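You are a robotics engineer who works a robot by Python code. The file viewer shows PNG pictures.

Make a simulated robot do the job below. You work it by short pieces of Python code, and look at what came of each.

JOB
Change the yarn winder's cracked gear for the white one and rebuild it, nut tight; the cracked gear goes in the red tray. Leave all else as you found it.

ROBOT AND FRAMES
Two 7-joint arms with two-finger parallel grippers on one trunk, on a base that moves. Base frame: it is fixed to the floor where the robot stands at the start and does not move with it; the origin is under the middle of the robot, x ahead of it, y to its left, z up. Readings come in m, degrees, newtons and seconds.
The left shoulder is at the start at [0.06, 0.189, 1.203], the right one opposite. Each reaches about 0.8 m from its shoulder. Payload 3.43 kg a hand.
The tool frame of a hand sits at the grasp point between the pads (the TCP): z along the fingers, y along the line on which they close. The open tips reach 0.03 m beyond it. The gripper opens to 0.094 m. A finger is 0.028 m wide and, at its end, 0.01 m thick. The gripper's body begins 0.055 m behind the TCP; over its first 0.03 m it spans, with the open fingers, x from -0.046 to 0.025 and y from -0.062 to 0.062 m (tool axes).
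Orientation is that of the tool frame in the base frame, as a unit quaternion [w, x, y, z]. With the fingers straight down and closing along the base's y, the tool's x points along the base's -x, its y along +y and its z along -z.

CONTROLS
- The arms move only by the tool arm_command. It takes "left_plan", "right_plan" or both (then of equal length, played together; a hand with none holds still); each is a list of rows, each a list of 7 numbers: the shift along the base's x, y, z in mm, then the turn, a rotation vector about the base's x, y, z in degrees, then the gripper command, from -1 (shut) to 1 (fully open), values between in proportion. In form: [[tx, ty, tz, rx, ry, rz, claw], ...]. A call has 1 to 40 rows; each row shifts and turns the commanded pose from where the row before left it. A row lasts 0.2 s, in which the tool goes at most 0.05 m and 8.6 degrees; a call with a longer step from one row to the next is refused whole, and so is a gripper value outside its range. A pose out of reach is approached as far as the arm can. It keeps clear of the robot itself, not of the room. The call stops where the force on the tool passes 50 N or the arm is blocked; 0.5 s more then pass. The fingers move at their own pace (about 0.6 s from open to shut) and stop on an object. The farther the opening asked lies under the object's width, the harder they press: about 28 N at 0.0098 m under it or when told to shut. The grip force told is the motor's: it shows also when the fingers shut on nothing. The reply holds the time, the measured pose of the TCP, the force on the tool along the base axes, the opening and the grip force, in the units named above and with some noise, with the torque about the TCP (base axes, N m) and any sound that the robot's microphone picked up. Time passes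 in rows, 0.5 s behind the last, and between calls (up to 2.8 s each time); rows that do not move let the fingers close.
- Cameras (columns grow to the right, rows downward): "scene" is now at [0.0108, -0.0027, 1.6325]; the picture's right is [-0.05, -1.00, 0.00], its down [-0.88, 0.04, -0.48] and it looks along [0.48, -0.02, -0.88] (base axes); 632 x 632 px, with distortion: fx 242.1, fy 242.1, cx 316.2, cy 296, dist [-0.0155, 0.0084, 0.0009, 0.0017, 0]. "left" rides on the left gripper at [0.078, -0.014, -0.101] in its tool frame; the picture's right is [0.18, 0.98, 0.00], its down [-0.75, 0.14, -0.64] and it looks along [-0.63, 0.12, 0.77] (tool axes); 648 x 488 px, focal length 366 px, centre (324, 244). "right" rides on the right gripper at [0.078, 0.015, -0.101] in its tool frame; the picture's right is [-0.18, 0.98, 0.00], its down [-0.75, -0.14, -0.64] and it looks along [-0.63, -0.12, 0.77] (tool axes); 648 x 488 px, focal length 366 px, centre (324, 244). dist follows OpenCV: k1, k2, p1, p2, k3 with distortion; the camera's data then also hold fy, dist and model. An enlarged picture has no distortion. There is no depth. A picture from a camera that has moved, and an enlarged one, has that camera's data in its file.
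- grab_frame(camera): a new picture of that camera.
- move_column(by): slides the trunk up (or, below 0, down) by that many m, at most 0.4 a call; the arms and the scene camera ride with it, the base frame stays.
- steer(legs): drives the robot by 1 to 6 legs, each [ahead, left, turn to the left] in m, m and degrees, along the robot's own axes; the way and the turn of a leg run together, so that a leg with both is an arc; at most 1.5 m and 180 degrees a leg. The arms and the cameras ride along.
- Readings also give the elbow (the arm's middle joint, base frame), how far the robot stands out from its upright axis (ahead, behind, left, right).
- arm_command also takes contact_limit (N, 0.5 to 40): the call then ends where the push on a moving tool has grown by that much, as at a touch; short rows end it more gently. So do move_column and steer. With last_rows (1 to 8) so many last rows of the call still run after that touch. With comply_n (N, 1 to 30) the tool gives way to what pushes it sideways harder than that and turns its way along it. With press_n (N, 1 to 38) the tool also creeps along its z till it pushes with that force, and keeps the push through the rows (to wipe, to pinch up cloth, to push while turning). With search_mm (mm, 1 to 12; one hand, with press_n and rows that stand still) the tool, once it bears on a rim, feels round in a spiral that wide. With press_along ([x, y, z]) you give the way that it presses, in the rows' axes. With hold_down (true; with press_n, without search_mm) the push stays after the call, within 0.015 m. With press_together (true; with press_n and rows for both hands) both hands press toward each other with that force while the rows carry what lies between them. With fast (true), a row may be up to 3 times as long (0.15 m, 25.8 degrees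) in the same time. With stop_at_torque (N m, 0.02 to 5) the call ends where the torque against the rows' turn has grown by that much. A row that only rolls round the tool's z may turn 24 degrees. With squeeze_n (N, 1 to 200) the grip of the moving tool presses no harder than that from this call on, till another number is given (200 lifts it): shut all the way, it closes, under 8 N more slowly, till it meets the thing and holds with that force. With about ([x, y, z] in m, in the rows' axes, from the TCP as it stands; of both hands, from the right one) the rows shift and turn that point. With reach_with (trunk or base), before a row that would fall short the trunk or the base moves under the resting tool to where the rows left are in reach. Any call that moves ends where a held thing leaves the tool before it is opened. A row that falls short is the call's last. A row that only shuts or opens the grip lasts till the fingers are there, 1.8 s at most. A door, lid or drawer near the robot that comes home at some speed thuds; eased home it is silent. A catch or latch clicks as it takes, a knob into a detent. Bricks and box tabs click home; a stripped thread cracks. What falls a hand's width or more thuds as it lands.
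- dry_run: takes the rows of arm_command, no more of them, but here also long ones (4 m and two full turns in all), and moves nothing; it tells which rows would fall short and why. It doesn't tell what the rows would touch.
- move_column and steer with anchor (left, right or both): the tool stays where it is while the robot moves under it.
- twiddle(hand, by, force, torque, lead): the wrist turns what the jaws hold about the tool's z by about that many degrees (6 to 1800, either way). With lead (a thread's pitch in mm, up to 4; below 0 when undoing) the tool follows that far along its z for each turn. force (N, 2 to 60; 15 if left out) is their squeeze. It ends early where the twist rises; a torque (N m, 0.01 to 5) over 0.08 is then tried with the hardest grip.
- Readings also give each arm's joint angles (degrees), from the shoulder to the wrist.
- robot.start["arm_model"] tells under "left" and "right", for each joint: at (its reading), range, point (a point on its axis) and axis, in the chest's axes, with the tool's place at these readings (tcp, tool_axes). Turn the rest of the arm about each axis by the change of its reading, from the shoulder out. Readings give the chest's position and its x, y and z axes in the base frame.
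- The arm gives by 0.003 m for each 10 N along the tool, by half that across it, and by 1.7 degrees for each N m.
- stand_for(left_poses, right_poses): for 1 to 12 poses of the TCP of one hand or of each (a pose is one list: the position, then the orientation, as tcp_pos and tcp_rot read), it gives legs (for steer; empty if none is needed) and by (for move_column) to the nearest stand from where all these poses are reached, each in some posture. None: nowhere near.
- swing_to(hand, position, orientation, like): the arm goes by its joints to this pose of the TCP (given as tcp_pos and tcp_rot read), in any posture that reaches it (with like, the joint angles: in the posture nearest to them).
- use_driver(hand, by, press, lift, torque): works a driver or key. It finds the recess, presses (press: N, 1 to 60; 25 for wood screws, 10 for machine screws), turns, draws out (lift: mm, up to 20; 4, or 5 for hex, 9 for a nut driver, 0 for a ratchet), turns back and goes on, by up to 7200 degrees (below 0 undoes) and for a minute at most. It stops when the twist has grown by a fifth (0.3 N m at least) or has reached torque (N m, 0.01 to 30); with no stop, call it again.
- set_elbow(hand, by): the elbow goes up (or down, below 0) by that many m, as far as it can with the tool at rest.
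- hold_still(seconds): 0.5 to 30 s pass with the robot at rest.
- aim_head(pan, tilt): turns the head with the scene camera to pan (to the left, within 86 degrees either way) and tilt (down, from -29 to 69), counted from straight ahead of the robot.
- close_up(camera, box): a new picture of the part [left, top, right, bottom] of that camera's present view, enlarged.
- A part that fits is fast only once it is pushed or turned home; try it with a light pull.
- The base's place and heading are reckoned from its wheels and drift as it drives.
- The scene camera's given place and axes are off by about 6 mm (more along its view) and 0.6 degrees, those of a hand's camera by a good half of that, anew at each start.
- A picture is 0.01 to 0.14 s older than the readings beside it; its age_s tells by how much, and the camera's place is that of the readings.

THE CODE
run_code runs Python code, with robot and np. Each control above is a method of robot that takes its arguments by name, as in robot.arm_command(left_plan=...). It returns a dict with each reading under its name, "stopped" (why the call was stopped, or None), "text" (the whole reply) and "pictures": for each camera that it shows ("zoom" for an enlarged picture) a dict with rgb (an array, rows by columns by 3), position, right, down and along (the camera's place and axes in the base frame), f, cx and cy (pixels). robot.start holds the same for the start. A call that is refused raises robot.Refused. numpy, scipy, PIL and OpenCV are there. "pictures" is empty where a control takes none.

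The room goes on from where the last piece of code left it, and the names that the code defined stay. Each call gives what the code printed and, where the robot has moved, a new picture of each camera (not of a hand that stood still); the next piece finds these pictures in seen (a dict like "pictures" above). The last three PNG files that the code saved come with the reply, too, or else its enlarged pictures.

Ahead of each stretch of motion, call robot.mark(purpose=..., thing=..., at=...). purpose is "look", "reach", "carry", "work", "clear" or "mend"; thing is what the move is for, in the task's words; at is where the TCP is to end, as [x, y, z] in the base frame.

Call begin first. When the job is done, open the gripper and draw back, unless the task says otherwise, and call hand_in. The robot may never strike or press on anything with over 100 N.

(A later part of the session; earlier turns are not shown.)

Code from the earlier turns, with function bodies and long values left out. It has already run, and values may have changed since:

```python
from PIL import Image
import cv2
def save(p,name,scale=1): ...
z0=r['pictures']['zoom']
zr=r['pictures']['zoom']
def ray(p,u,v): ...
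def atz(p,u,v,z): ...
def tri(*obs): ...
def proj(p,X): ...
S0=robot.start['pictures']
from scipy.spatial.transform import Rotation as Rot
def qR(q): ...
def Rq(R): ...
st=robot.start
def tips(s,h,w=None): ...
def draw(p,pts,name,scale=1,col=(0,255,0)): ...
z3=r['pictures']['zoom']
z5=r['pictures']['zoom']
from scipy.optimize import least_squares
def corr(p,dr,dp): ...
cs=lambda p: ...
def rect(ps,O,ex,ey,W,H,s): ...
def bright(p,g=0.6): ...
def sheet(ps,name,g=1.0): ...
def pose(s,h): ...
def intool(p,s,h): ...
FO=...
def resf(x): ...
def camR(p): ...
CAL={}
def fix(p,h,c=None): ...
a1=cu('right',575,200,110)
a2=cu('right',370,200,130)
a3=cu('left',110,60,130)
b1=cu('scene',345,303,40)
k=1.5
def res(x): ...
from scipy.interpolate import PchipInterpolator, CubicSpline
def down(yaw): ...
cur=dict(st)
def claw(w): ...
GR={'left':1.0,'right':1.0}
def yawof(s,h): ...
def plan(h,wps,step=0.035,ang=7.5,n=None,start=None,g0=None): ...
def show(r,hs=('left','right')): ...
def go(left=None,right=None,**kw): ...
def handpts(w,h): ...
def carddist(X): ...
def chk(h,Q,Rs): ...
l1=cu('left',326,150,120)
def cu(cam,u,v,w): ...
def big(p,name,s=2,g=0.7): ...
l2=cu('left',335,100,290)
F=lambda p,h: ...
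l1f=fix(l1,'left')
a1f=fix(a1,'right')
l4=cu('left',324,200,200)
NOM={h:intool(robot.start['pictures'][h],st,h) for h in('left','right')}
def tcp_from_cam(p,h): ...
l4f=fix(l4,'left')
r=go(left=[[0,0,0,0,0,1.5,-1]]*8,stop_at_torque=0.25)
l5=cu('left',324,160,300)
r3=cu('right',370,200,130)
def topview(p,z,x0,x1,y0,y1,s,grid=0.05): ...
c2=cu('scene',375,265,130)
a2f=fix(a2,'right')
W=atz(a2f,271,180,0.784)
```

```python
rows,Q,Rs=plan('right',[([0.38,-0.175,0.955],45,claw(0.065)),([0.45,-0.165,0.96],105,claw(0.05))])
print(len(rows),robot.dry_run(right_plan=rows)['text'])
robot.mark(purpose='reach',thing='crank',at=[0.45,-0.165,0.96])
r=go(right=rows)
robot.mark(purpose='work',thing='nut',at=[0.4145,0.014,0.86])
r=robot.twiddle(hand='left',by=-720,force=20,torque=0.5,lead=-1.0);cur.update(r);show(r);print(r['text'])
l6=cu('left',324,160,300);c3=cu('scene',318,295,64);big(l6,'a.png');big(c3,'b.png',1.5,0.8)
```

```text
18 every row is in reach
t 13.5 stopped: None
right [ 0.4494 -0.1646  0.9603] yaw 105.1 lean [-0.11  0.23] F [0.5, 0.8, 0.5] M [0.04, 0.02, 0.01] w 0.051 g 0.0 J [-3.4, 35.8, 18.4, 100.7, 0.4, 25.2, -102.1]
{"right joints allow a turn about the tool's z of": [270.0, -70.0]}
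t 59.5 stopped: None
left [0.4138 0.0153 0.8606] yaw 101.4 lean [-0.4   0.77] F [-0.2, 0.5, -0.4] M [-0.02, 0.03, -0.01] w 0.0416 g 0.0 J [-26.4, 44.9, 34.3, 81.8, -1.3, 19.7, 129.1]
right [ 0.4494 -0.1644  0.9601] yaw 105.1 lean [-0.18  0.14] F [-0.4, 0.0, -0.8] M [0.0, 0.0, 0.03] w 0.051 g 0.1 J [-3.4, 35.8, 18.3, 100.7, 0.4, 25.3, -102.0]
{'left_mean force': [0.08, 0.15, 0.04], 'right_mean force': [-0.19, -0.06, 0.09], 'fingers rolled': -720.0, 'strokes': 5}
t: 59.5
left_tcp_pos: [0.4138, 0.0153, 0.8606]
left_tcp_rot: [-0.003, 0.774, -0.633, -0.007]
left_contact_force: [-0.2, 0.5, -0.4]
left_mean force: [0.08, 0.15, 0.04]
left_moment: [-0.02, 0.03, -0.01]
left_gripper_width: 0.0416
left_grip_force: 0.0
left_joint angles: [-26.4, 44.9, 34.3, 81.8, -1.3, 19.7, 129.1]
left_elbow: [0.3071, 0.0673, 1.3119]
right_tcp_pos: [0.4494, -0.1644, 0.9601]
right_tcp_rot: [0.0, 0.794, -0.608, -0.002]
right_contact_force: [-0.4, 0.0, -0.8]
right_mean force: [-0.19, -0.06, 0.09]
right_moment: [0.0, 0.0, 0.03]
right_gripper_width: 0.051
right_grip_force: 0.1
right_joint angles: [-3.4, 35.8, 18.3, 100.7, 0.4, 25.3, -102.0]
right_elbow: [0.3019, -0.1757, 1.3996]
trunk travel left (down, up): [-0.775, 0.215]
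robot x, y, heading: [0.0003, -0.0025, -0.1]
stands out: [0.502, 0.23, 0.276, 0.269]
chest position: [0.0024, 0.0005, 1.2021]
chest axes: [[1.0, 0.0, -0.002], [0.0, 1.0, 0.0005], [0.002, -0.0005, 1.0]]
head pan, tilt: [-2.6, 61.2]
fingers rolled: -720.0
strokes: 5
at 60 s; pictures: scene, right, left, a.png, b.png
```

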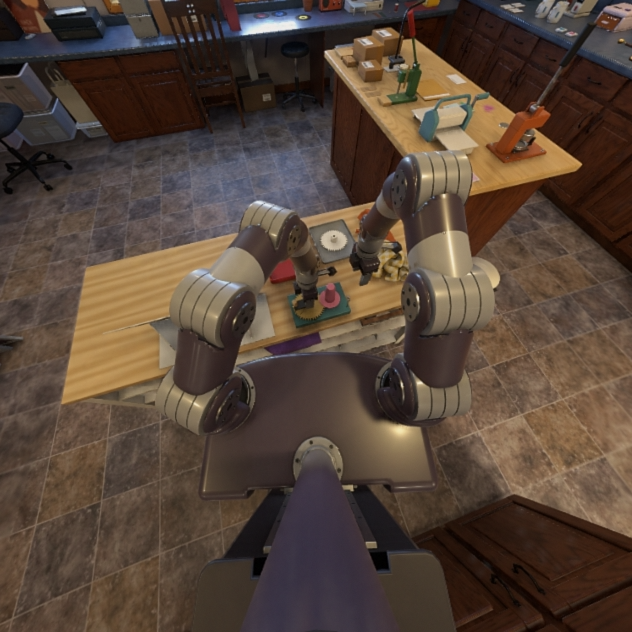

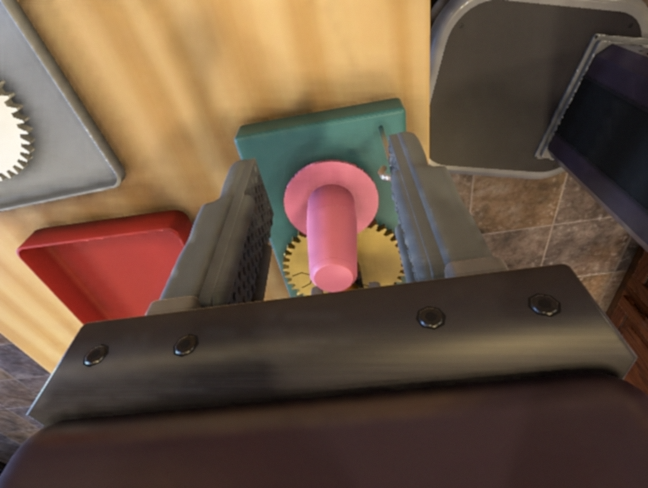

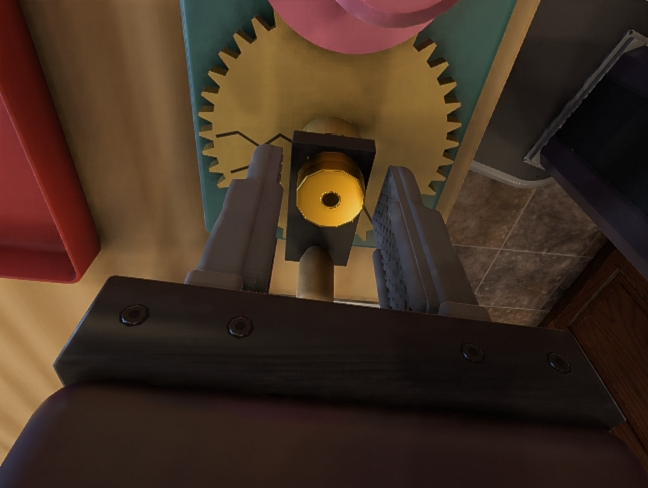

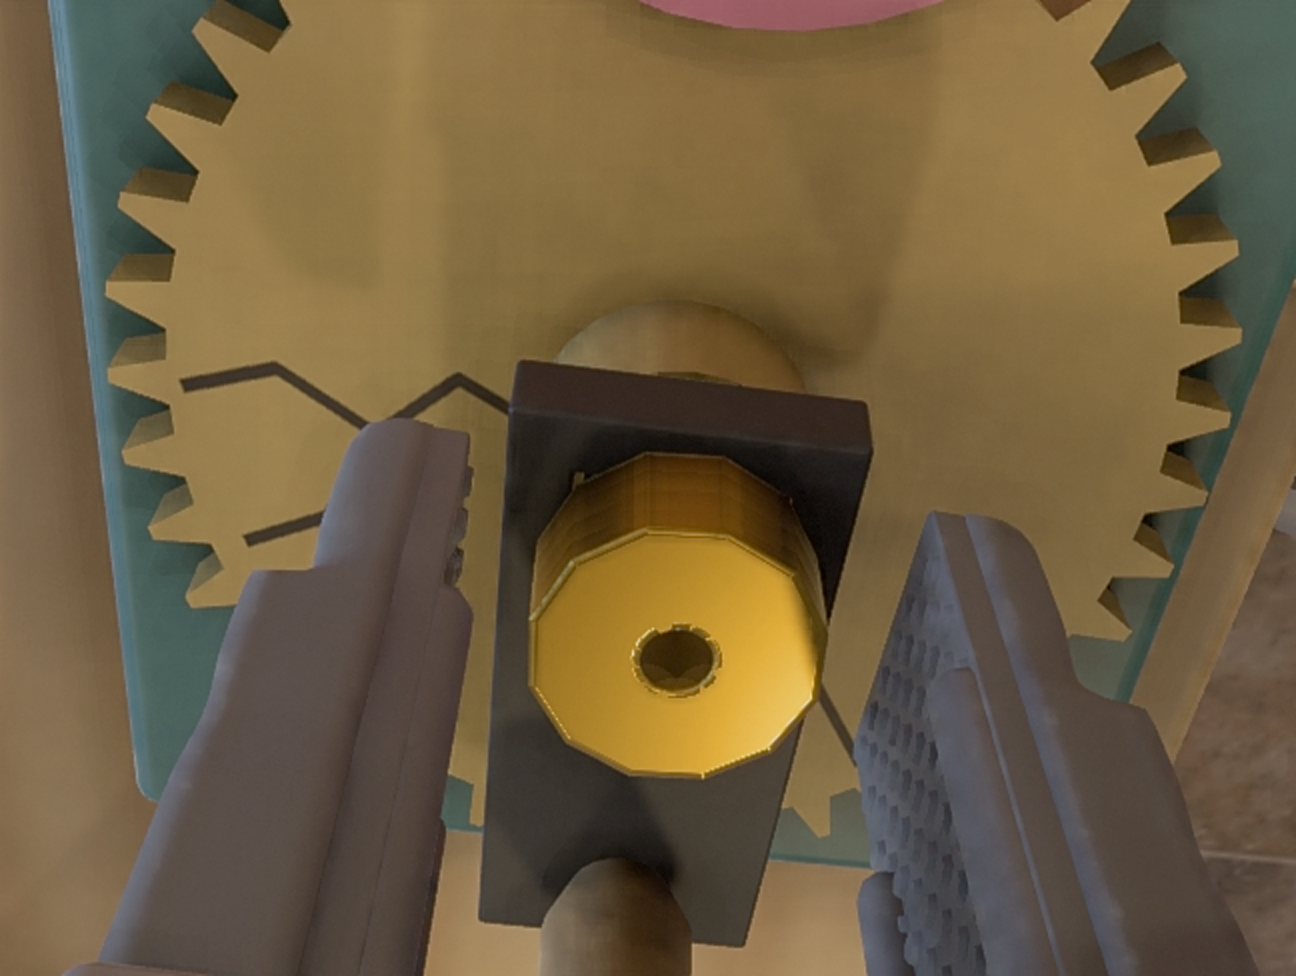

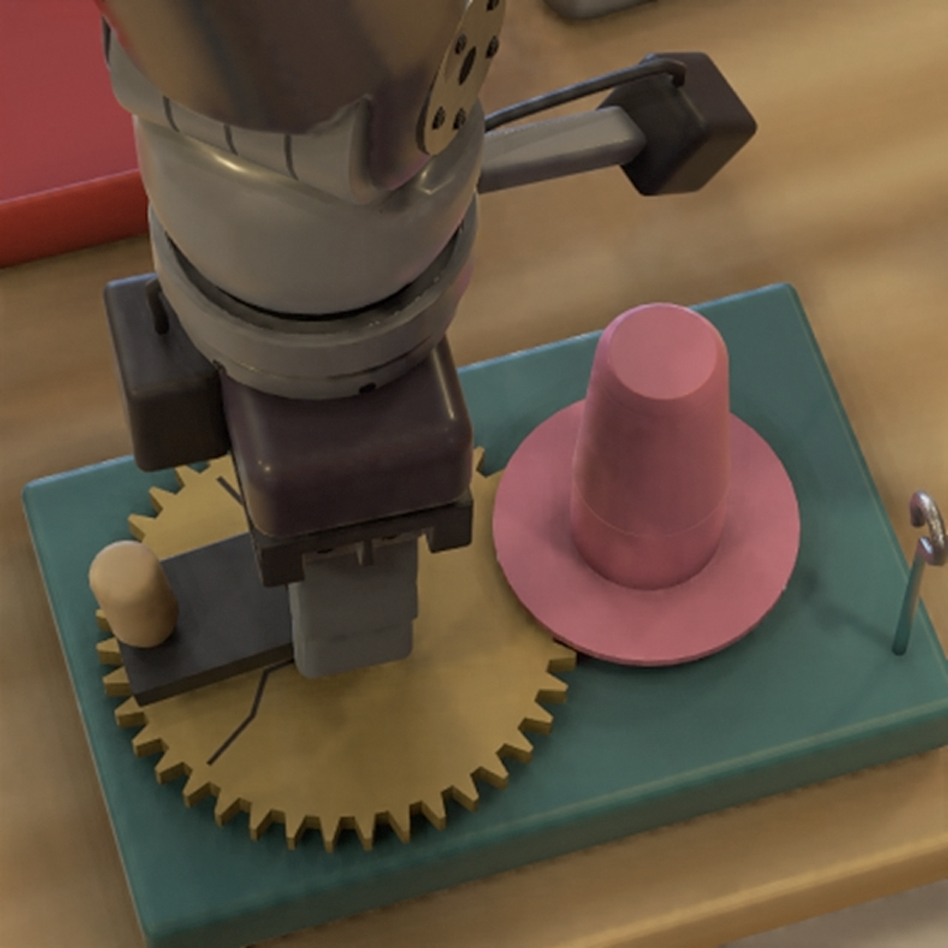

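```python
R1=seen['right'];s2=dict(cur)
l7=cu('left',330,195,110);big(l7,'a.png')
l6f=fix(l6,'left')
print(tri((l6f,676/2,660/2),(l4f,346,236)))
for z in(0.839,0.840,0.841,0.842,0.843): print(z,atz(l6f,676/2,660/2,z))
r4=cu('right',335,220,200);big(r4,'b.png')
```

```text
(array([0.4145, 0.0146, 0.84  ]), [0.0007, 0.0007])
0.839 [0.41353405 0.01507205 0.839     ]
0.84 [0.41380807 0.01445822 0.84      ]
0.841 [0.41408208 0.01384438 0.841     ]
0.842 [0.4143561  0.01323055 0.842     ]
0.843 [0.41463011 0.01261671 0.843     ]
at 60 s; pictures: a.png, b.png
```

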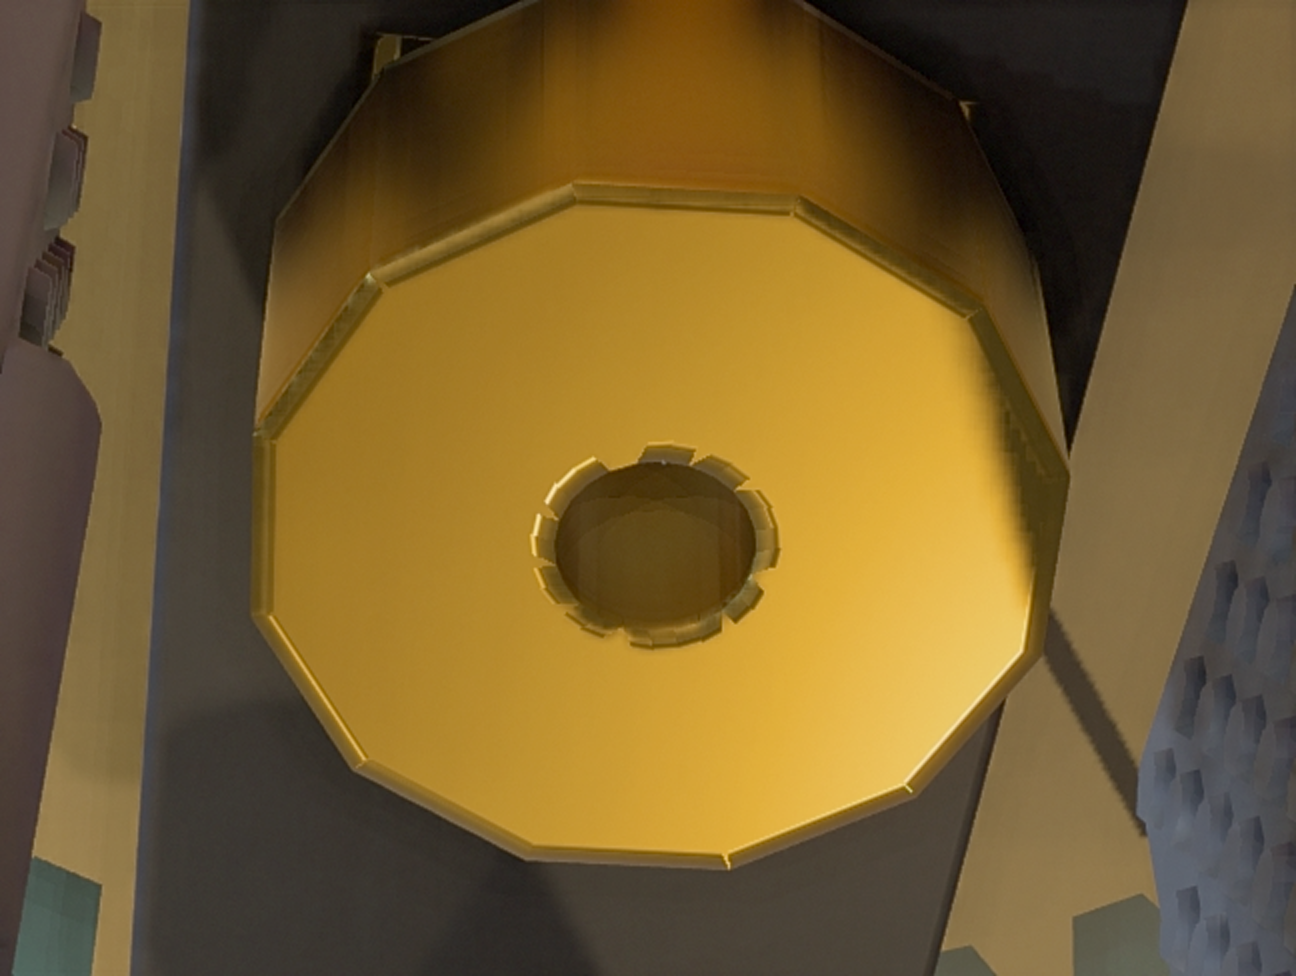

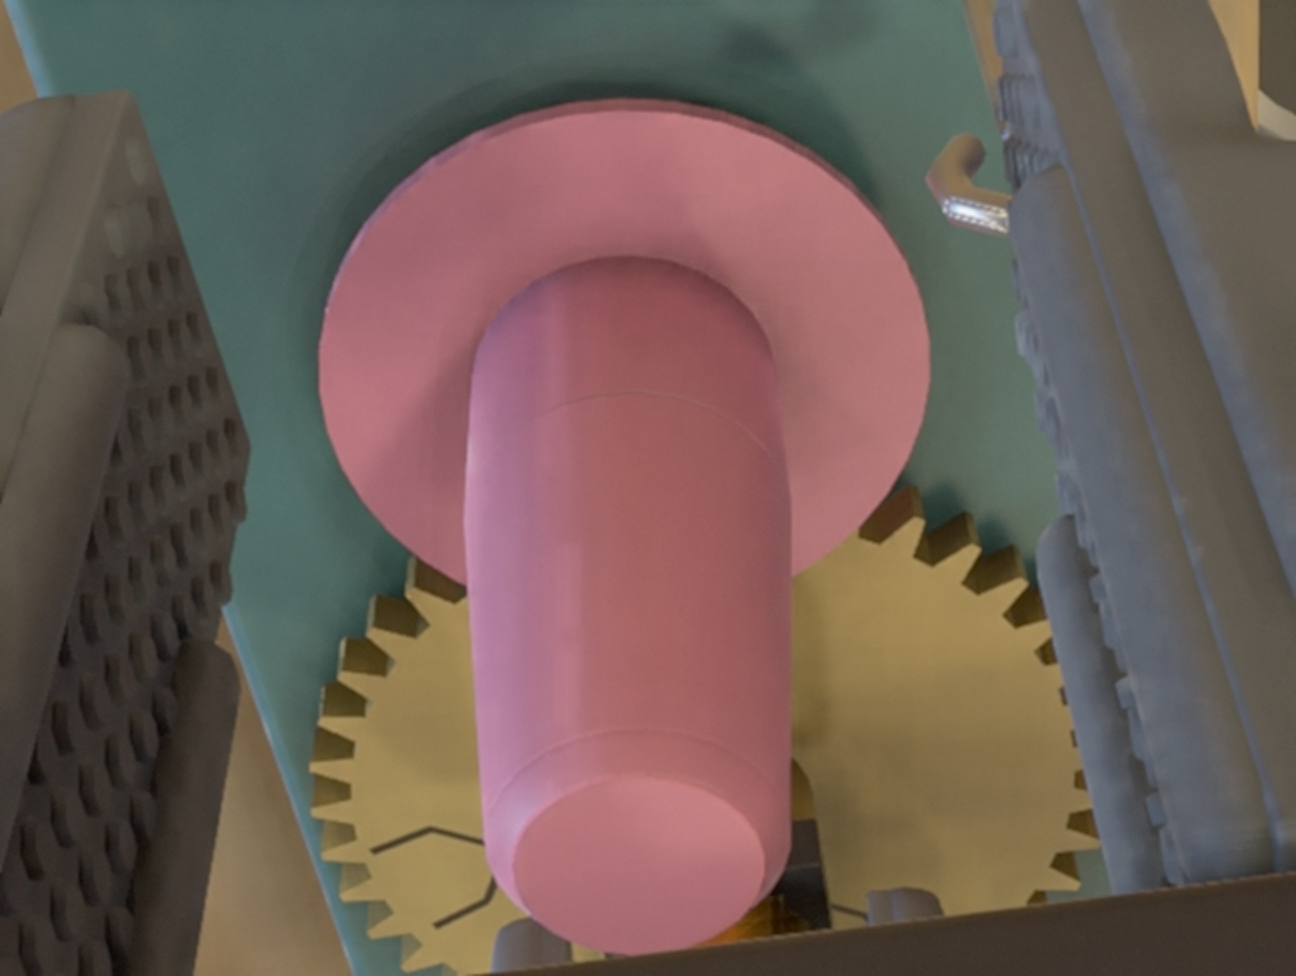

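```python
r=robot.twiddle(hand='left',by=-1800,force=15,lead=-1.0);cur.update(r);show(r,['left'])
l8=cu('left',324,160,300);c3=cu('scene',318,295,64);big(l8,'a.png');big(c3,'b.png',1.5,0.8)
```

```text
t 87.2 stopped: it has come off its thread and is still held
left [0.4147 0.0143 0.8674] yaw 121.3 lean [-0.66  0.24] F [-0.9, -0.5, -0.6] M [-0.03, 0.04, 0.01] w 0.0254 g 13.4 J [-26.2, 43.0, 35.6, 81.5, 0.2, 20.5, 147.5]
{'fingers rolled': -380.0, 'strokes': 3}
at 87 s; pictures: scene, left, a.png, b.png
```

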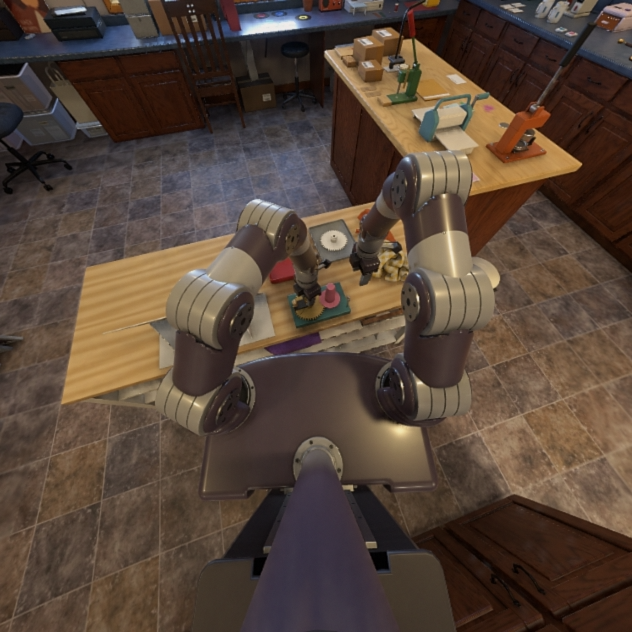

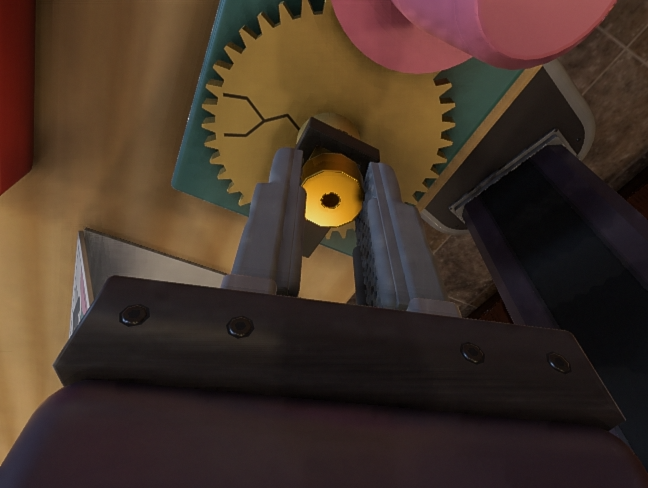

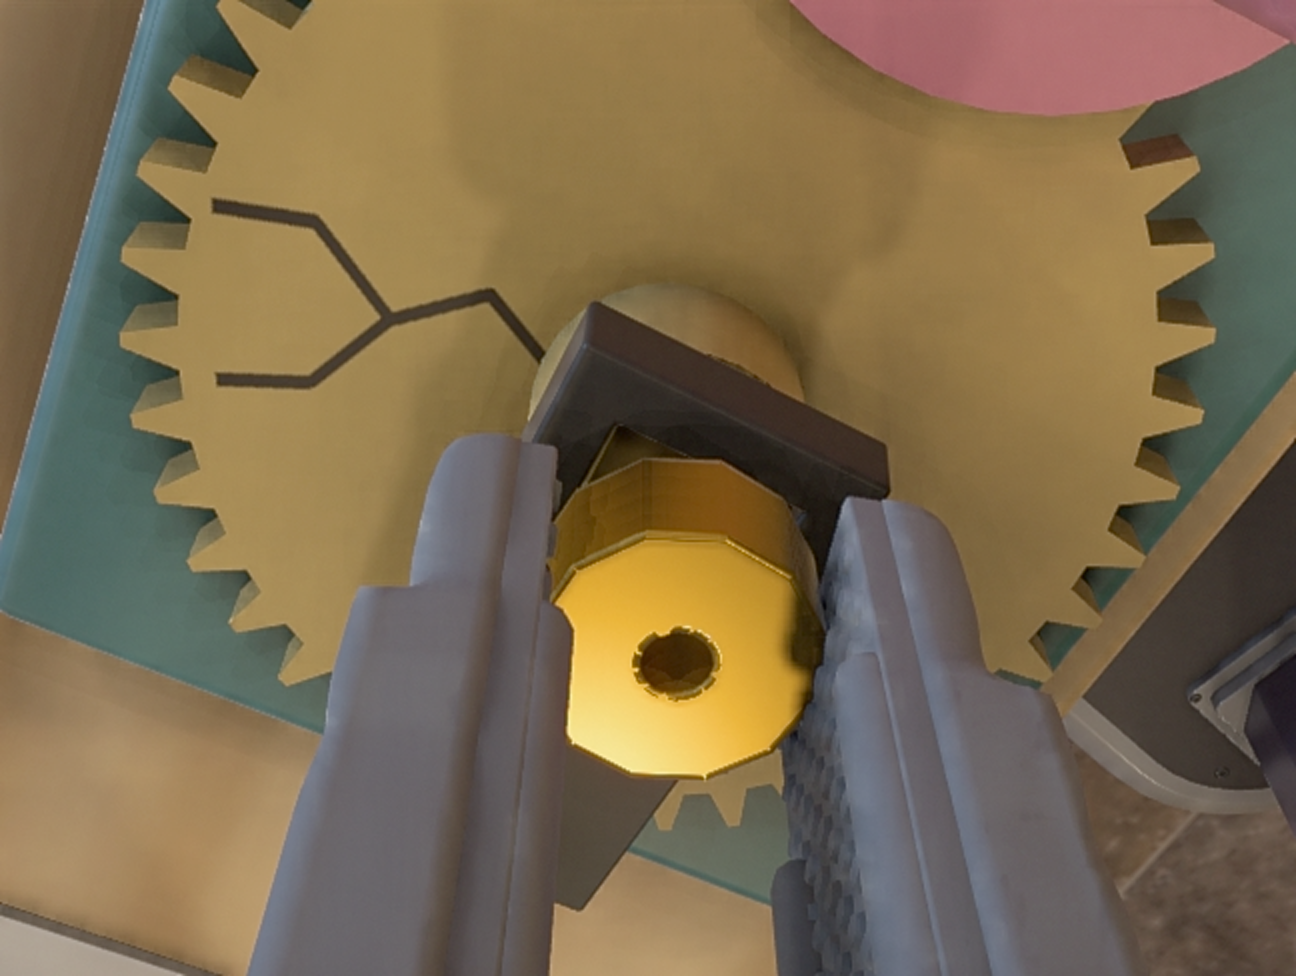

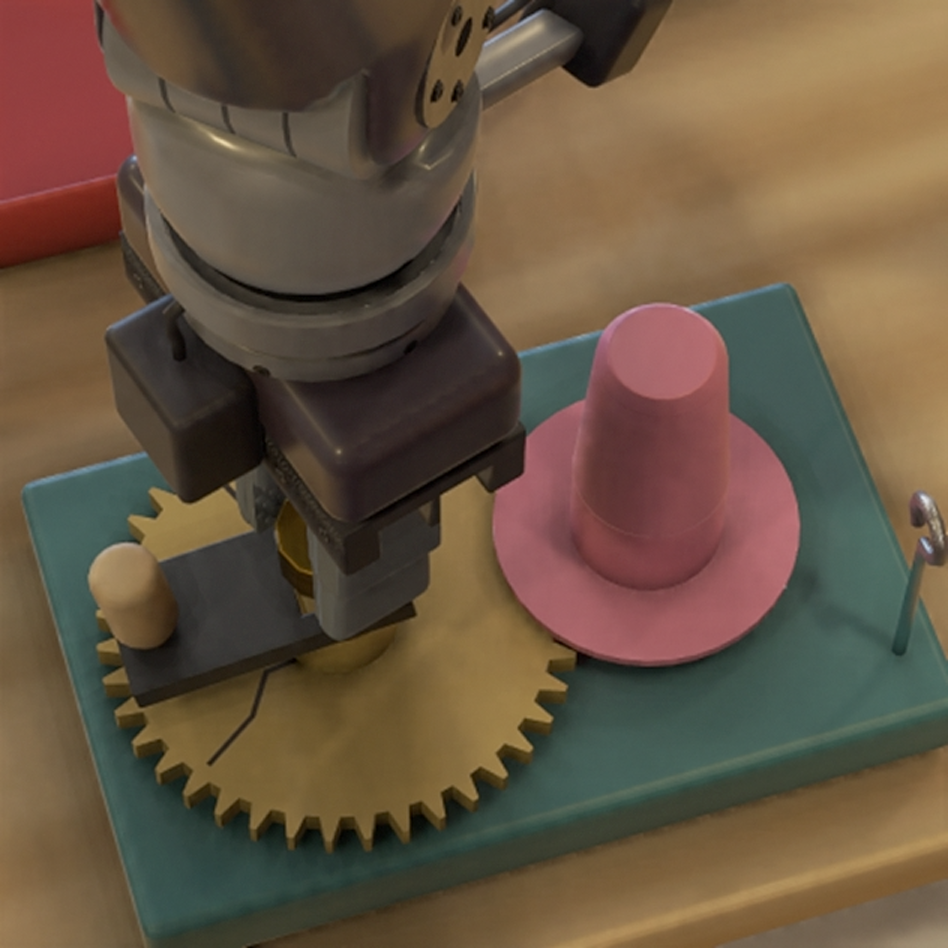

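```python
NUTOFF=dict(cur);l8f=fix(l8,'left')
POST=np.array([0.4144,0.0143])
e_c=np.array([np.cos(np.radians(105)),np.sin(np.radians(105))])
print(robot.start.get('left_gripper_width'),GR)
GR['left']=-1.0
rl,Q,Rs=plan('left',[([0.4147,0.0143,0.895],121.3,-1),([0.43,0.04,0.93],121.3,-1),([0.49,0.15,0.96],121.3,-1),([0.505,0.28,0.98],121.3,-1)],step=0.03)
Q2=Q.copy();Q2[:,4]=claw(0.026);print(len(rl),min(chk('left',Q2,Rs)))
G=POST+0.022*e_c
rr,Qr,Rr=plan('right',[([0.425,-0.03,0.955],105,claw(0.05)),([G[0],G[1],0.905],105,claw(0.05))],step=0.03)
print(len(rr),min(chk('right',Qr,Rr)))
d=8
N=max(len(rl),len(rr)+d)
rl2=rl+[[0,0,0,0,0,0,-1]]*(N-len(rl));rr2=[[0,0,0,0,0,0,GR['right']]]*d+rr+[[0,0,0,0,0,0,rr[-1][6]]]*(N-d-len(rr))
from scipy.spatial.distance import cdist
print([round(cdist(Q[min(i,len(Q)-1),:3]+Rs[min(i,len(Q)-1)].apply(handpts(0.026,'left')),Qr[np.clip(i-d,0,len(Qr)-1),:3]+Rr[np.clip(i-d,0,len(Qr)-1)].apply(handpts(0.05,'right'))).min(),3) for i in range(N+1)])
print(np.round(rl[:5],1))
print(robot.dry_run(left_plan=rl2,right_plan=rr2)['text'])
```

```text
0.0938 {'left': -1, 'right': 0.06382978723404253}
14 0.051
10 0.085
[np.float64(0.038), np.float64(0.035), np.float64(0.035), np.float64(0.045), np.float64(0.06), np.float64(0.08), np.float64(0.105), np.float64(0.133), np.float64(0.16), np.float64(0.18), np.float64(0.186), np.float64(0.188), np.float64(0.191), np.float64(0.19), np.float64(0.176), np.float64(0.159), np.float64(0.147), np.float64(0.136), np.float64(0.131)]
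[[ 0.   0.   7.5 -0.  -0.  -0.  -1. ]
 [ 0.   0.  20.4 -0.  -0.  -0.  -1. ]
 [ 7.7 12.7 24.1 -0.  -0.1 -0.  -1. ]
 [11.8 19.8 14.3 -0.  -0.1 -0.  -1. ]
 [14.1 21.3  8.5 -0.  -0.1 -0.  -1. ]]
every row is in reach
at 87 s; pictures: scene
```

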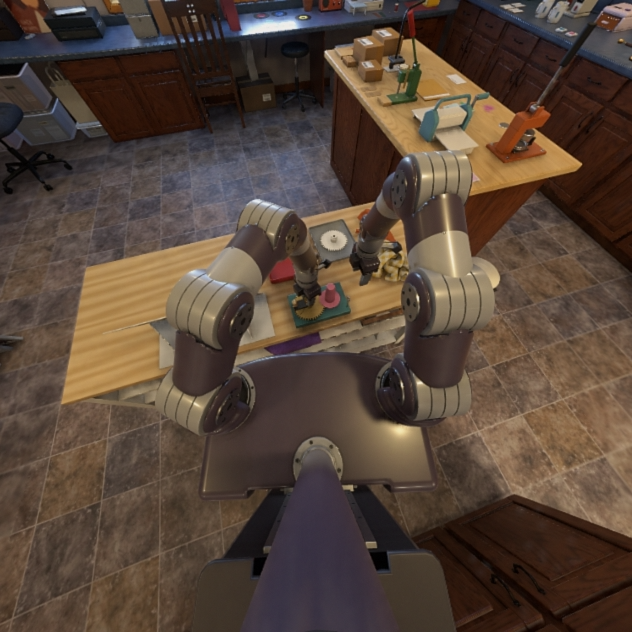

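```python
robot.mark(purpose='carry',thing='nut',at=[0.505,0.28,0.98])
r=go(left=rl)
robot.mark(purpose='reach',thing='crank',at=[float(G[0]),float(G[1]),0.846])
r=go(right=rr)
r5=cu('right',324,140,260);big(r5,'a.png');c4=cu('scene',312,298,64);big(c4,'b.png',1.5,0.8)
```

```text
t 91.0 stopped: None
left [0.5055 0.2806 0.9797] yaw 121.4 lean [-0.26  0.01] F [0.4, 0.8, 0.2] M [-0.02, -0.01, -0.03] w 0.0253 g 27.4 J [11.6, 37.2, 25.6, 77.2, 0.0, 40.2, 109.7]
{"left joints allow a turn about the tool's z of": [280.0, -60.0]}
t 94.2 stopped: None
right [0.4095 0.0349 0.9057] yaw 105.1 lean [-0.18  0.14] F [0.2, -0.3, 0.3] M [0.01, -0.02, 0.0] w 0.051 g 0.1 J [-32.7, 46.4, 19.4, 91.0, 0.5, 23.2, -72.8]
{"right joints allow a turn about the tool's z of": [240.0, -100.0]}
at 94 s; pictures: scene, right, left, a.png, b.png
```

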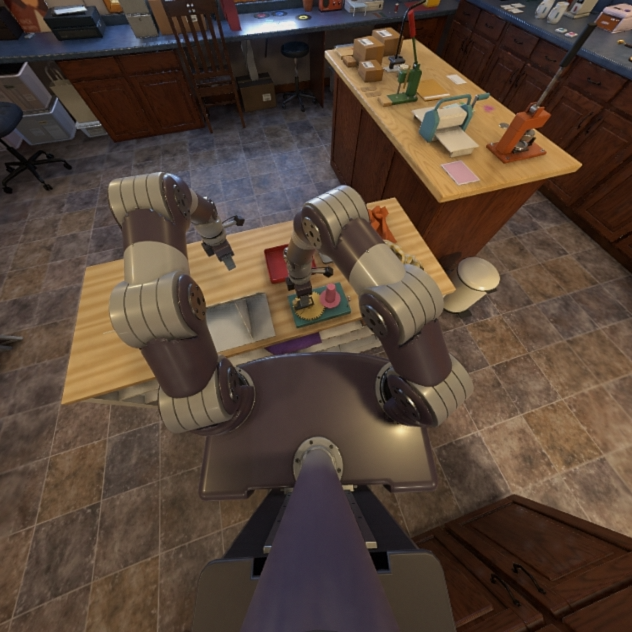

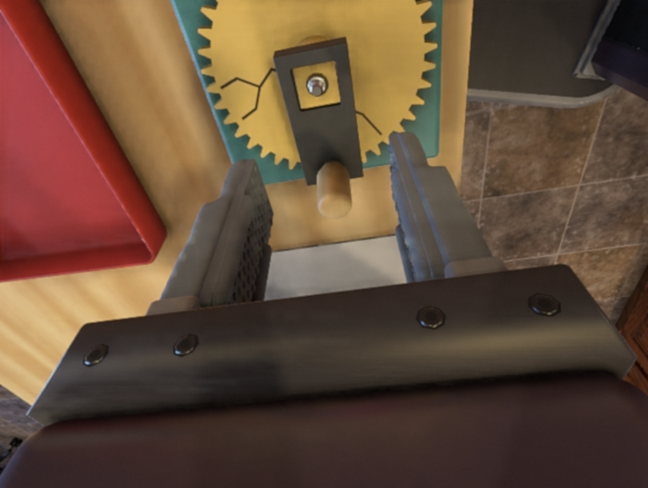

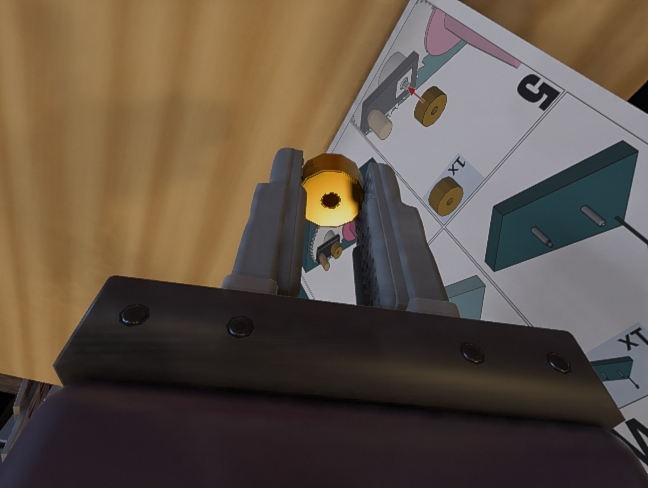

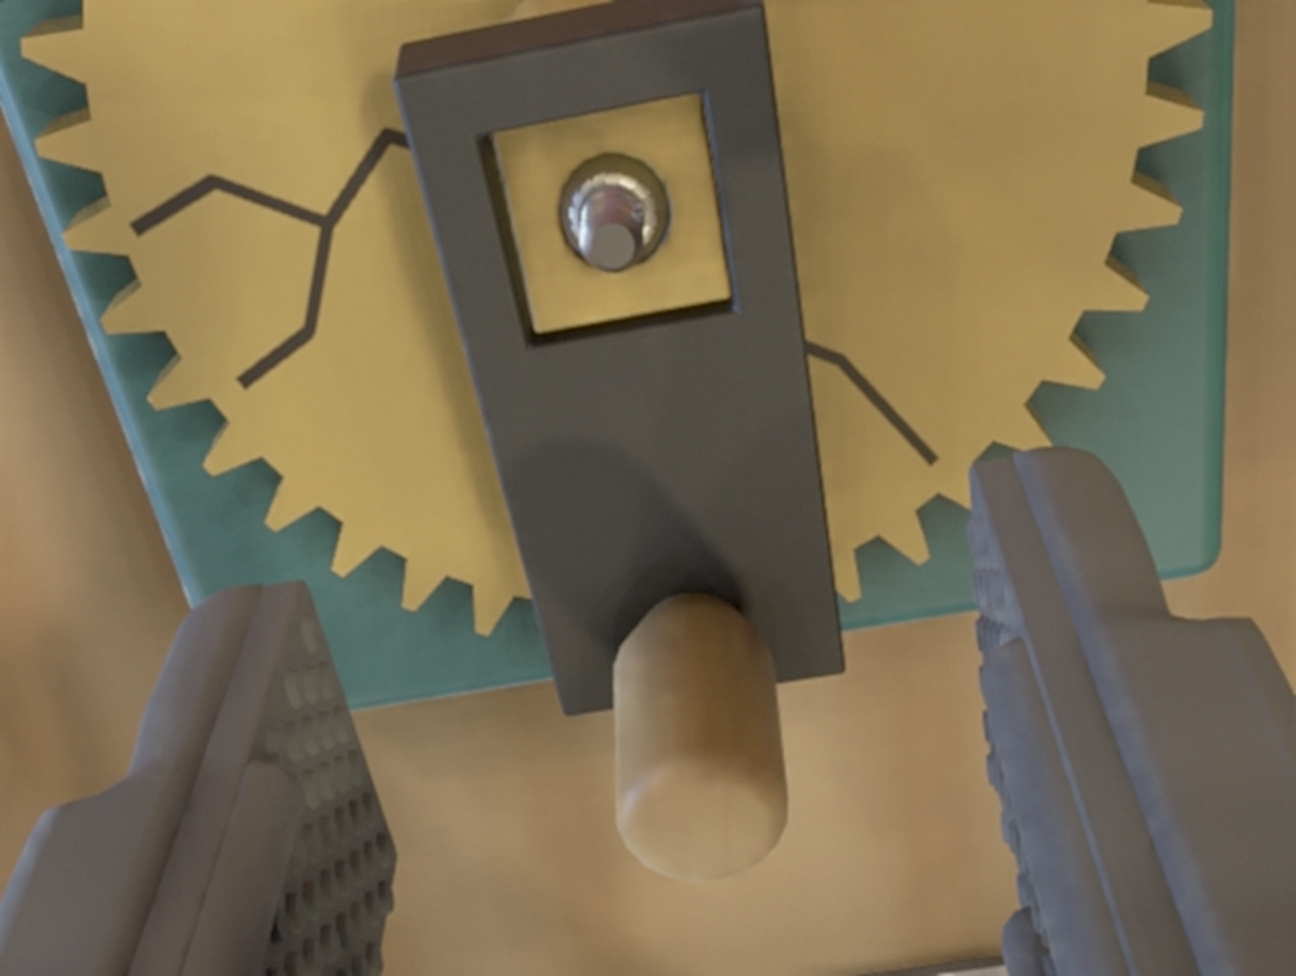

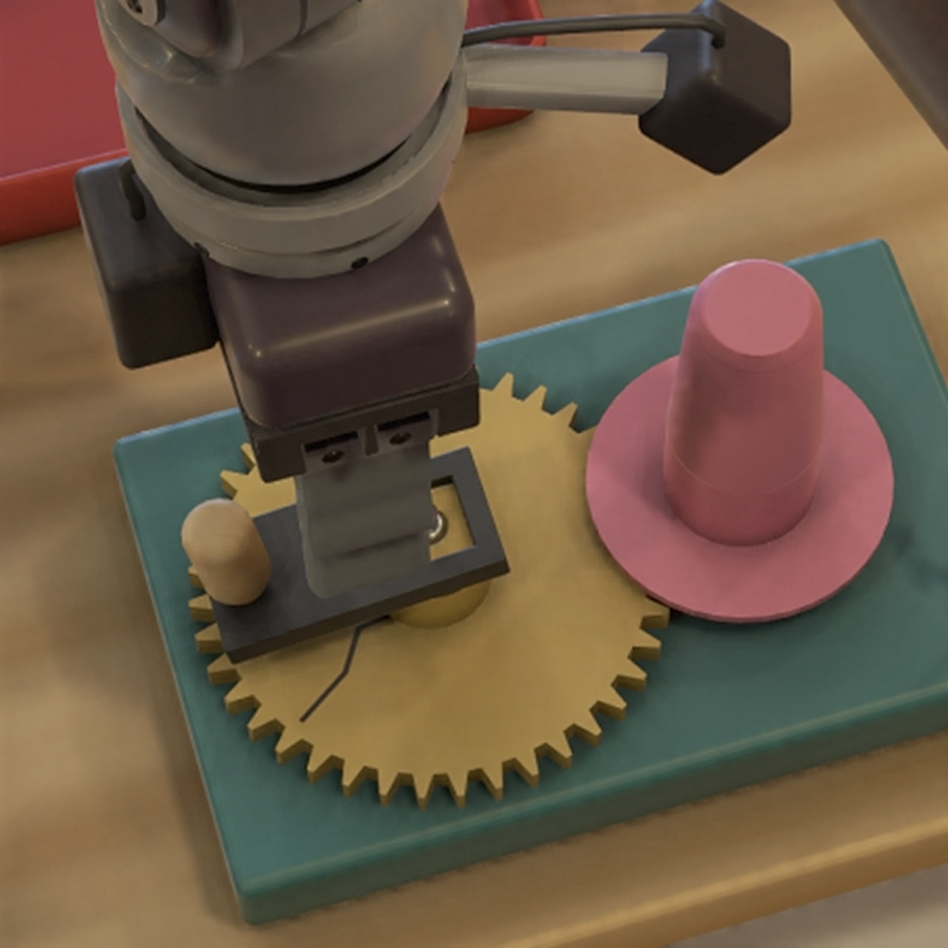

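```python
PT={
'nut0':[('scene',z5,388/k,355/k),('right',a1,354,286),('left',l1,320,262),('left',l4,346,236)],
'crackN':[('scene',z5,257/k,593/k),('right',zr,581,156),('left',l2,407/2,108/2),('right',r5,933/2,461/2),('scene',c4,302/k,721/k)],
'crackF1':[('scene',z5,333/k,248/k),('left',l2,1012/2,611/2),('left',l6,183/2,386/2),('left',l8,213/2,205/2),('right',r5,134/2,230/2),('right',r4,372/2,852/2)],
'crackF2':[('scene',z5,267/k,288/k),('left',l2,1016/2,463/2),('left',l6,246/2,541/2),('left',l8,217/2,379/2),('right',r5,241/2,384/2),('right',r4,435/2,926/2)],
'fork':[('left',l2,863/2,560/2),('left',l8,390/2,320/2),('right',r5,327/2,223/2)],
'FL':[('scene',z5,58/k,296/k),('left',a3,466,346)],
'FR':[('scene',b1,234,2),('right',zr,125,486),('right',R1,235,139)],
'NR':[('scene',b1,408,424),('right',a2,163,106)],
'sptop':[('scene',z5,740/k,152/k),('right',r4,639/2,866/2)],
'card':[('scene',z3,635/k,198/k),('left',S0['left'],278,135)],
}
FO2={h:FO[h] for h in FO}
FO2['left']=FO['left']+[(intool(l4,{'left_tcp_pos':tcp_from_cam(l4,'left')[0],'left_tcp_rot':Rq(Rot.from_matrix(tcp_from_cam(l4,'left')[1]))},'left'),524,130,1,1,0.038)]
def BA(PT,verbose=True):
    names=list(PT);X0=[tri(*[(fix(p,h),u,v) for h,p,u,v in PT[n]])[0] for n in names]
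    x0=np.r_[CAL['left'],CAL['right'],CAL['scene'],0.0138,0.0303,0.0004,np.ravel(X0)]
    def rs(x,det=False):
        c={'left':x[:6],'right':x[6:12],'scene':x[12:18]};a,zz,dw=x[18:21];r=[];D={}
        for h in('left','right'):
            for p,u,v,sx,sy,w in FO[h]: r+=list((proj(fix(p,h,c[h]),[sx*a,sy*(w/2+dw),zz])-[u,v])/2.5)
            r+=list(c[h][:3]/0.006)+list(c[h][3:]/0.003)
        r+=list(c['scene'][:3]/0.01)+list(c['scene'][3:]/0.006)+[(zz-0.03)/0.001,dw/0.001]
        for i,n in enumerate(names):
            X=x[21+3*i:24+3*i];D[n]=[]
            for h,p,u,v in PT[n]:
                q=fix(p,h,c[h]);dist=np.linalg.norm(X-q['position'])
                e=(proj(q,X)-[u,v])/q['f']*dist;r+=list(e/0.0005);D[n].append(np.round(np.linalg.norm(e)*1000,1))
        return (r,D) if det else r
    s=least_squares(rs,x0,x_scale=0.001,loss='soft_l1',f_scale=2).x;r,D=rs(s,True)
    out={n:s[21+3*i:24+3*i] for i,n in enumerate(names)}
    if verbose:
        print('cal',s[:6].round(4),s[6:12].round(4),s[12:18].round(4),s[18:21].round(4))
        for n in names: print(n,out[n].round(4),[float(d) for d in D[n]])
    return s,out
print({h:CAL[h].round(4) for h in CAL})
s,XP=BA(PT)
```

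```text
{'left': array([-0.0007, -0.0021,  0.0044, -0.0018,  0.0001, -0.0005]), 'right': array([-0.0005, -0.0015, -0.0047, -0.001 ,  0.0032,  0.0024]), 'scene': array([-0.0167, -0.006 , -0.0005, -0.0039, -0.0007, -0.0004])}
cal [ 0.0016 -0.0099  0.0037 -0.0007  0.0008 -0.0002] [-0.0076  0.0044 -0.0024 -0.0019  0.0023  0.0033] [-0.0084 -0.0058 -0.0011 -0.0025  0.0074  0.0053] [0.0137 0.0297 0.    ]
nut0 [0.4146 0.0143 0.8399] [0.2, 0.2, 0.6, 0.7]
crackN [0.3743 0.0474 0.7982] [0.0, 0.3, 0.2, 0.3, 0.3]
crackF1 [0.4657 0.0277 0.7987] [0.5, 0.3, 0.7, 0.9, 0.4, 0.3]
crackF2 [0.4552 0.0439 0.7988] [0.4, 0.1, 0.7, 0.8, 0.3, 0.2]
fork [0.4445 0.0254 0.7992] [0.3, 0.6, 0.6]
FL [0.4637 0.0969 0.7846] [0.3, 0.2]
FR [ 0.5146 -0.1122  0.7893] [0.4, 0.2, 0.2]
NR [ 0.3901 -0.1458  0.7844] [0.1, 0.1]
sptop [ 0.4357 -0.0666  0.89  ] [0.2, 0.2]
card [0.4982 0.193  0.7571] [0.0, 0.0]
at 94 s; pictures: none, as the robot has not moved
```

```python
CAL['left'],CAL['right'],CAL['scene']=s[:6],s[6:12],s[12:18]
r5f=fix(r5,'right');c4f=fix(c4,'scene');l2f=fix(l2,'left')
# crank frame: x along crank, y to its left, origin hole centre on top face
def crankpts(d):
    a,b,w,hh,t=d
    return dict(bl=[-a,w,0],br=[-a,-w,0],fl=[b,w,0],fr=[b,-w,0],hbl=[-hh,hh,0],hbr=[-hh,-hh,0],hfl=[hh,hh,0],hfr=[hh,-hh,0],brb=[-a,-w,-t],blb=[-a,w,-t],flb=[b,w,-t])
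obs=[(r5f,'br',396/2,78/2),(r5f,'bl',764/2,8/2),(r5f,'fl',844/2,671/2),(r5f,'fr',566/2,715/2),(r5f,'hbr',477/2,135/2),(r5f,'hbl',708/2,89/2),(r5f,'hfl',739/2,311/2),(r5f,'hfr',527/2,349/2),(r5f,'brb',402/2,45/2),
(c4f,'br',470/k,447/k),(c4f,'bl',508/k,557/k),(c4f,'fl',227/k,650/k),(c4f,'blb',510/k,571/k),(c4f,'flb',234/k,663/k)]
def rc(x):
    R=Rot.from_euler('ZYX',x[3:6],degrees=True);C=crankpts(x[6:]);r=[]
    for p,n,u,v in obs: r+=list(proj(p,x[:3]+R.apply(C[n]))-[u,v])
    return r
sc=least_squares(rc,[0.4144,0.0143,0.825,105,0,0,0.017,0.057,0.0165,0.0107,0.008],x_scale=[.001]*3+[1]*3+[.001]*5);print(sc.x.round(4),np.round(sc.fun,1))
for z in (0.8235,0.825):
    sq=np.array([atz(r5f,u/2,v/2,z) for u,v in [(493,133),(700,95),(731,298),(536,333)]]);print(sq.mean(0),np.linalg.norm(sq-np.roll(sq,1,0),axis=1),np.degrees(np.arctan2(*(sq[2]-sq[1]+sq[3]-sq[0])[[1,0]])))
for z in(0.829,0.83,0.831,0.832): print('stud',atz(r5f,613/2,246/2,z))
for u,v in [(545,14),(887,92),(715,778),(444,731)]:
    print(atz(l2f,u/2,v/2,0.8255).round(4))
```

```text
[4.144000e-01 1.470000e-02 8.261000e-01 1.047336e+02 7.309100e+00
 1.726000e-01 1.650000e-02 5.620000e-02 1.640000e-02 1.060000e-02
 7.700000e-03] [ 0.3  0.2 -0.1 -0.8 -0.7  0.7 -0.4  0.  -0.1 -0.7 -0.3  0.3  0.2  0.3
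  0.6 -0.   0.2 -0.1 -0.9 -0.5 -1.1  0.2  0.8  0.9  0.3 -0.7  0.3  0.2]
[0.41427134 0.01476416 0.8235    ] [0.01879251 0.01936823 0.01864172 0.0195354 ] 104.88869761204379
[0.41428945 0.01430077 0.825     ] [0.01863652 0.01920747 0.01848699 0.01937325] 104.88869761204383
stud [0.41435243 0.01555236 0.829     ]
stud [0.41436442 0.01522925 0.83      ]
stud [0.41437641 0.01490613 0.831     ]
stud [0.4143884  0.01458301 0.832     ]
[0.384  0.0649 0.8255]
[0.4152 0.0728 0.8255]
[0.4342 0.0026 0.8255]
[ 0.4022 -0.0057  0.8255]
at 94 s; pictures: none, as the robot has not moved
```

```python
def yt(R):
    R=R.as_matrix() if isinstance(R,Rot) else R
    z=R[:,2];ax=np.cross([0,0,-1],z);n=np.linalg.norm(ax);t=ax/n*np.arcsin(n) if n>1e-9 else np.zeros(3)
    Ry=(Rot.from_rotvec(t).inv()*Rot.from_matrix(R)).as_matrix()
    return (np.degrees(np.arctan2(Ry[1,0],Ry[0,0]))-180+180)%360-180,np.degrees(t[:2])
def mk(y,t): return Rot.from_rotvec(np.radians([t[0],t[1],0]))*down(y)
def plan(h,wps,step=0.035,ang=7.5,n=None,start=None,g0=None):
    """wps: (pos, yaw, claw[, tilt xy deg])"""
    P0,Rm=pose(cur,h) if start is None else start
    y0,t0=yt(Rm)
    K=[np.r_[P0,y0,GR[h] if g0 is None else g0,t0]]+[np.r_[w[0],w[1],w[2],(w[3] if len(w)>3 else (0,0))] for w in wps];K=np.array(K,float)
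    dK=np.diff(K,axis=0)
    seg=np.maximum(np.maximum(np.linalg.norm(dK[:,:3],axis=1)/step,np.linalg.norm(dK[:,[3,5,6]],axis=1)/ang),0.3)
    s=np.r_[0,np.cumsum(seg)];f=PchipInterpolator(s,K)
    N=n or max(2,int(np.ceil(s[-1]*1.15))+1)
    while True:
        t=np.linspace(0,1,N+1);e=min(0.5,2.0/N)
        u=np.where(t<e,t*t/(2*e),np.where(t>1-e,1-e-(1-t)**2/(2*e),t-e/2))/(1-e)
        Q=f(u*s[-1]);Rs=[mk(q[3],q[5:7]) for q in Q]
        rows=[list((Q[i+1,:3]-Q[i,:3])*1000)+list(np.degrees((Rs[i+1]*Rs[i].inv()).as_rotvec()))+[float(np.clip(Q[i+1,4],-1,1))] for i in range(N)]
        A=np.array(rows)
        if np.linalg.norm(A[:,:3],axis=1).max()<49 and np.linalg.norm(A[:,3:6],axis=1).max()<8.5: break
        N+=1
    return [[float(x) for x in r] for r in rows],Q,Rs
Rc=Rot.from_euler('ZYX',sc.x[3:6],degrees=True)
Gc=sc.x[:3]+Rc.apply([0.022,0,0.0232])
Rg=Rc*down(0)   # tool x = -crank x
yg,tg=yt(Rg);print(Gc,yg,tg)
rows,Q,Rs=plan('right',[(Gc+Rc.apply([0,0,0.02]),yg,claw(0.046),tg),(Gc,yg,claw(0.046),tg)],step=0.018)
print(len(rows),min(chk('right',Q,Rs)))
r=go(right=rows)
r6=cu('right',324,160,260);big(r6,'a.png');c5=cu('scene',312,298,50);big(c5,'b.png',1.5,0.8)
Image.fromarray(topview(fix(cu('scene',365,280,130),'scene'),0.763,0.3,0.9,-0.5,0.1,1400)).save('c.png')
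```

```text
[0.40819201 0.03864895 0.84632131] 104.72259414899224 [-7.11276197 -1.69155568]
5 0.064
t 95.7 stopped: None
right [0.4072 0.0392 0.8447] yaw 104.6 lean [ 2.02 -7.48] F [-1.0, 0.5, 0.0] M [-0.03, 0.03, 0.03] w 0.0458 g 0.0 J [-36.9, 56.6, 20.7, 82.3, -17.9, 24.2, -51.3]
{"right joints allow a turn about the tool's z of": [220.0, -120.0]}
at 96 s; pictures: scene, right, a.png, b.png, c.png
```

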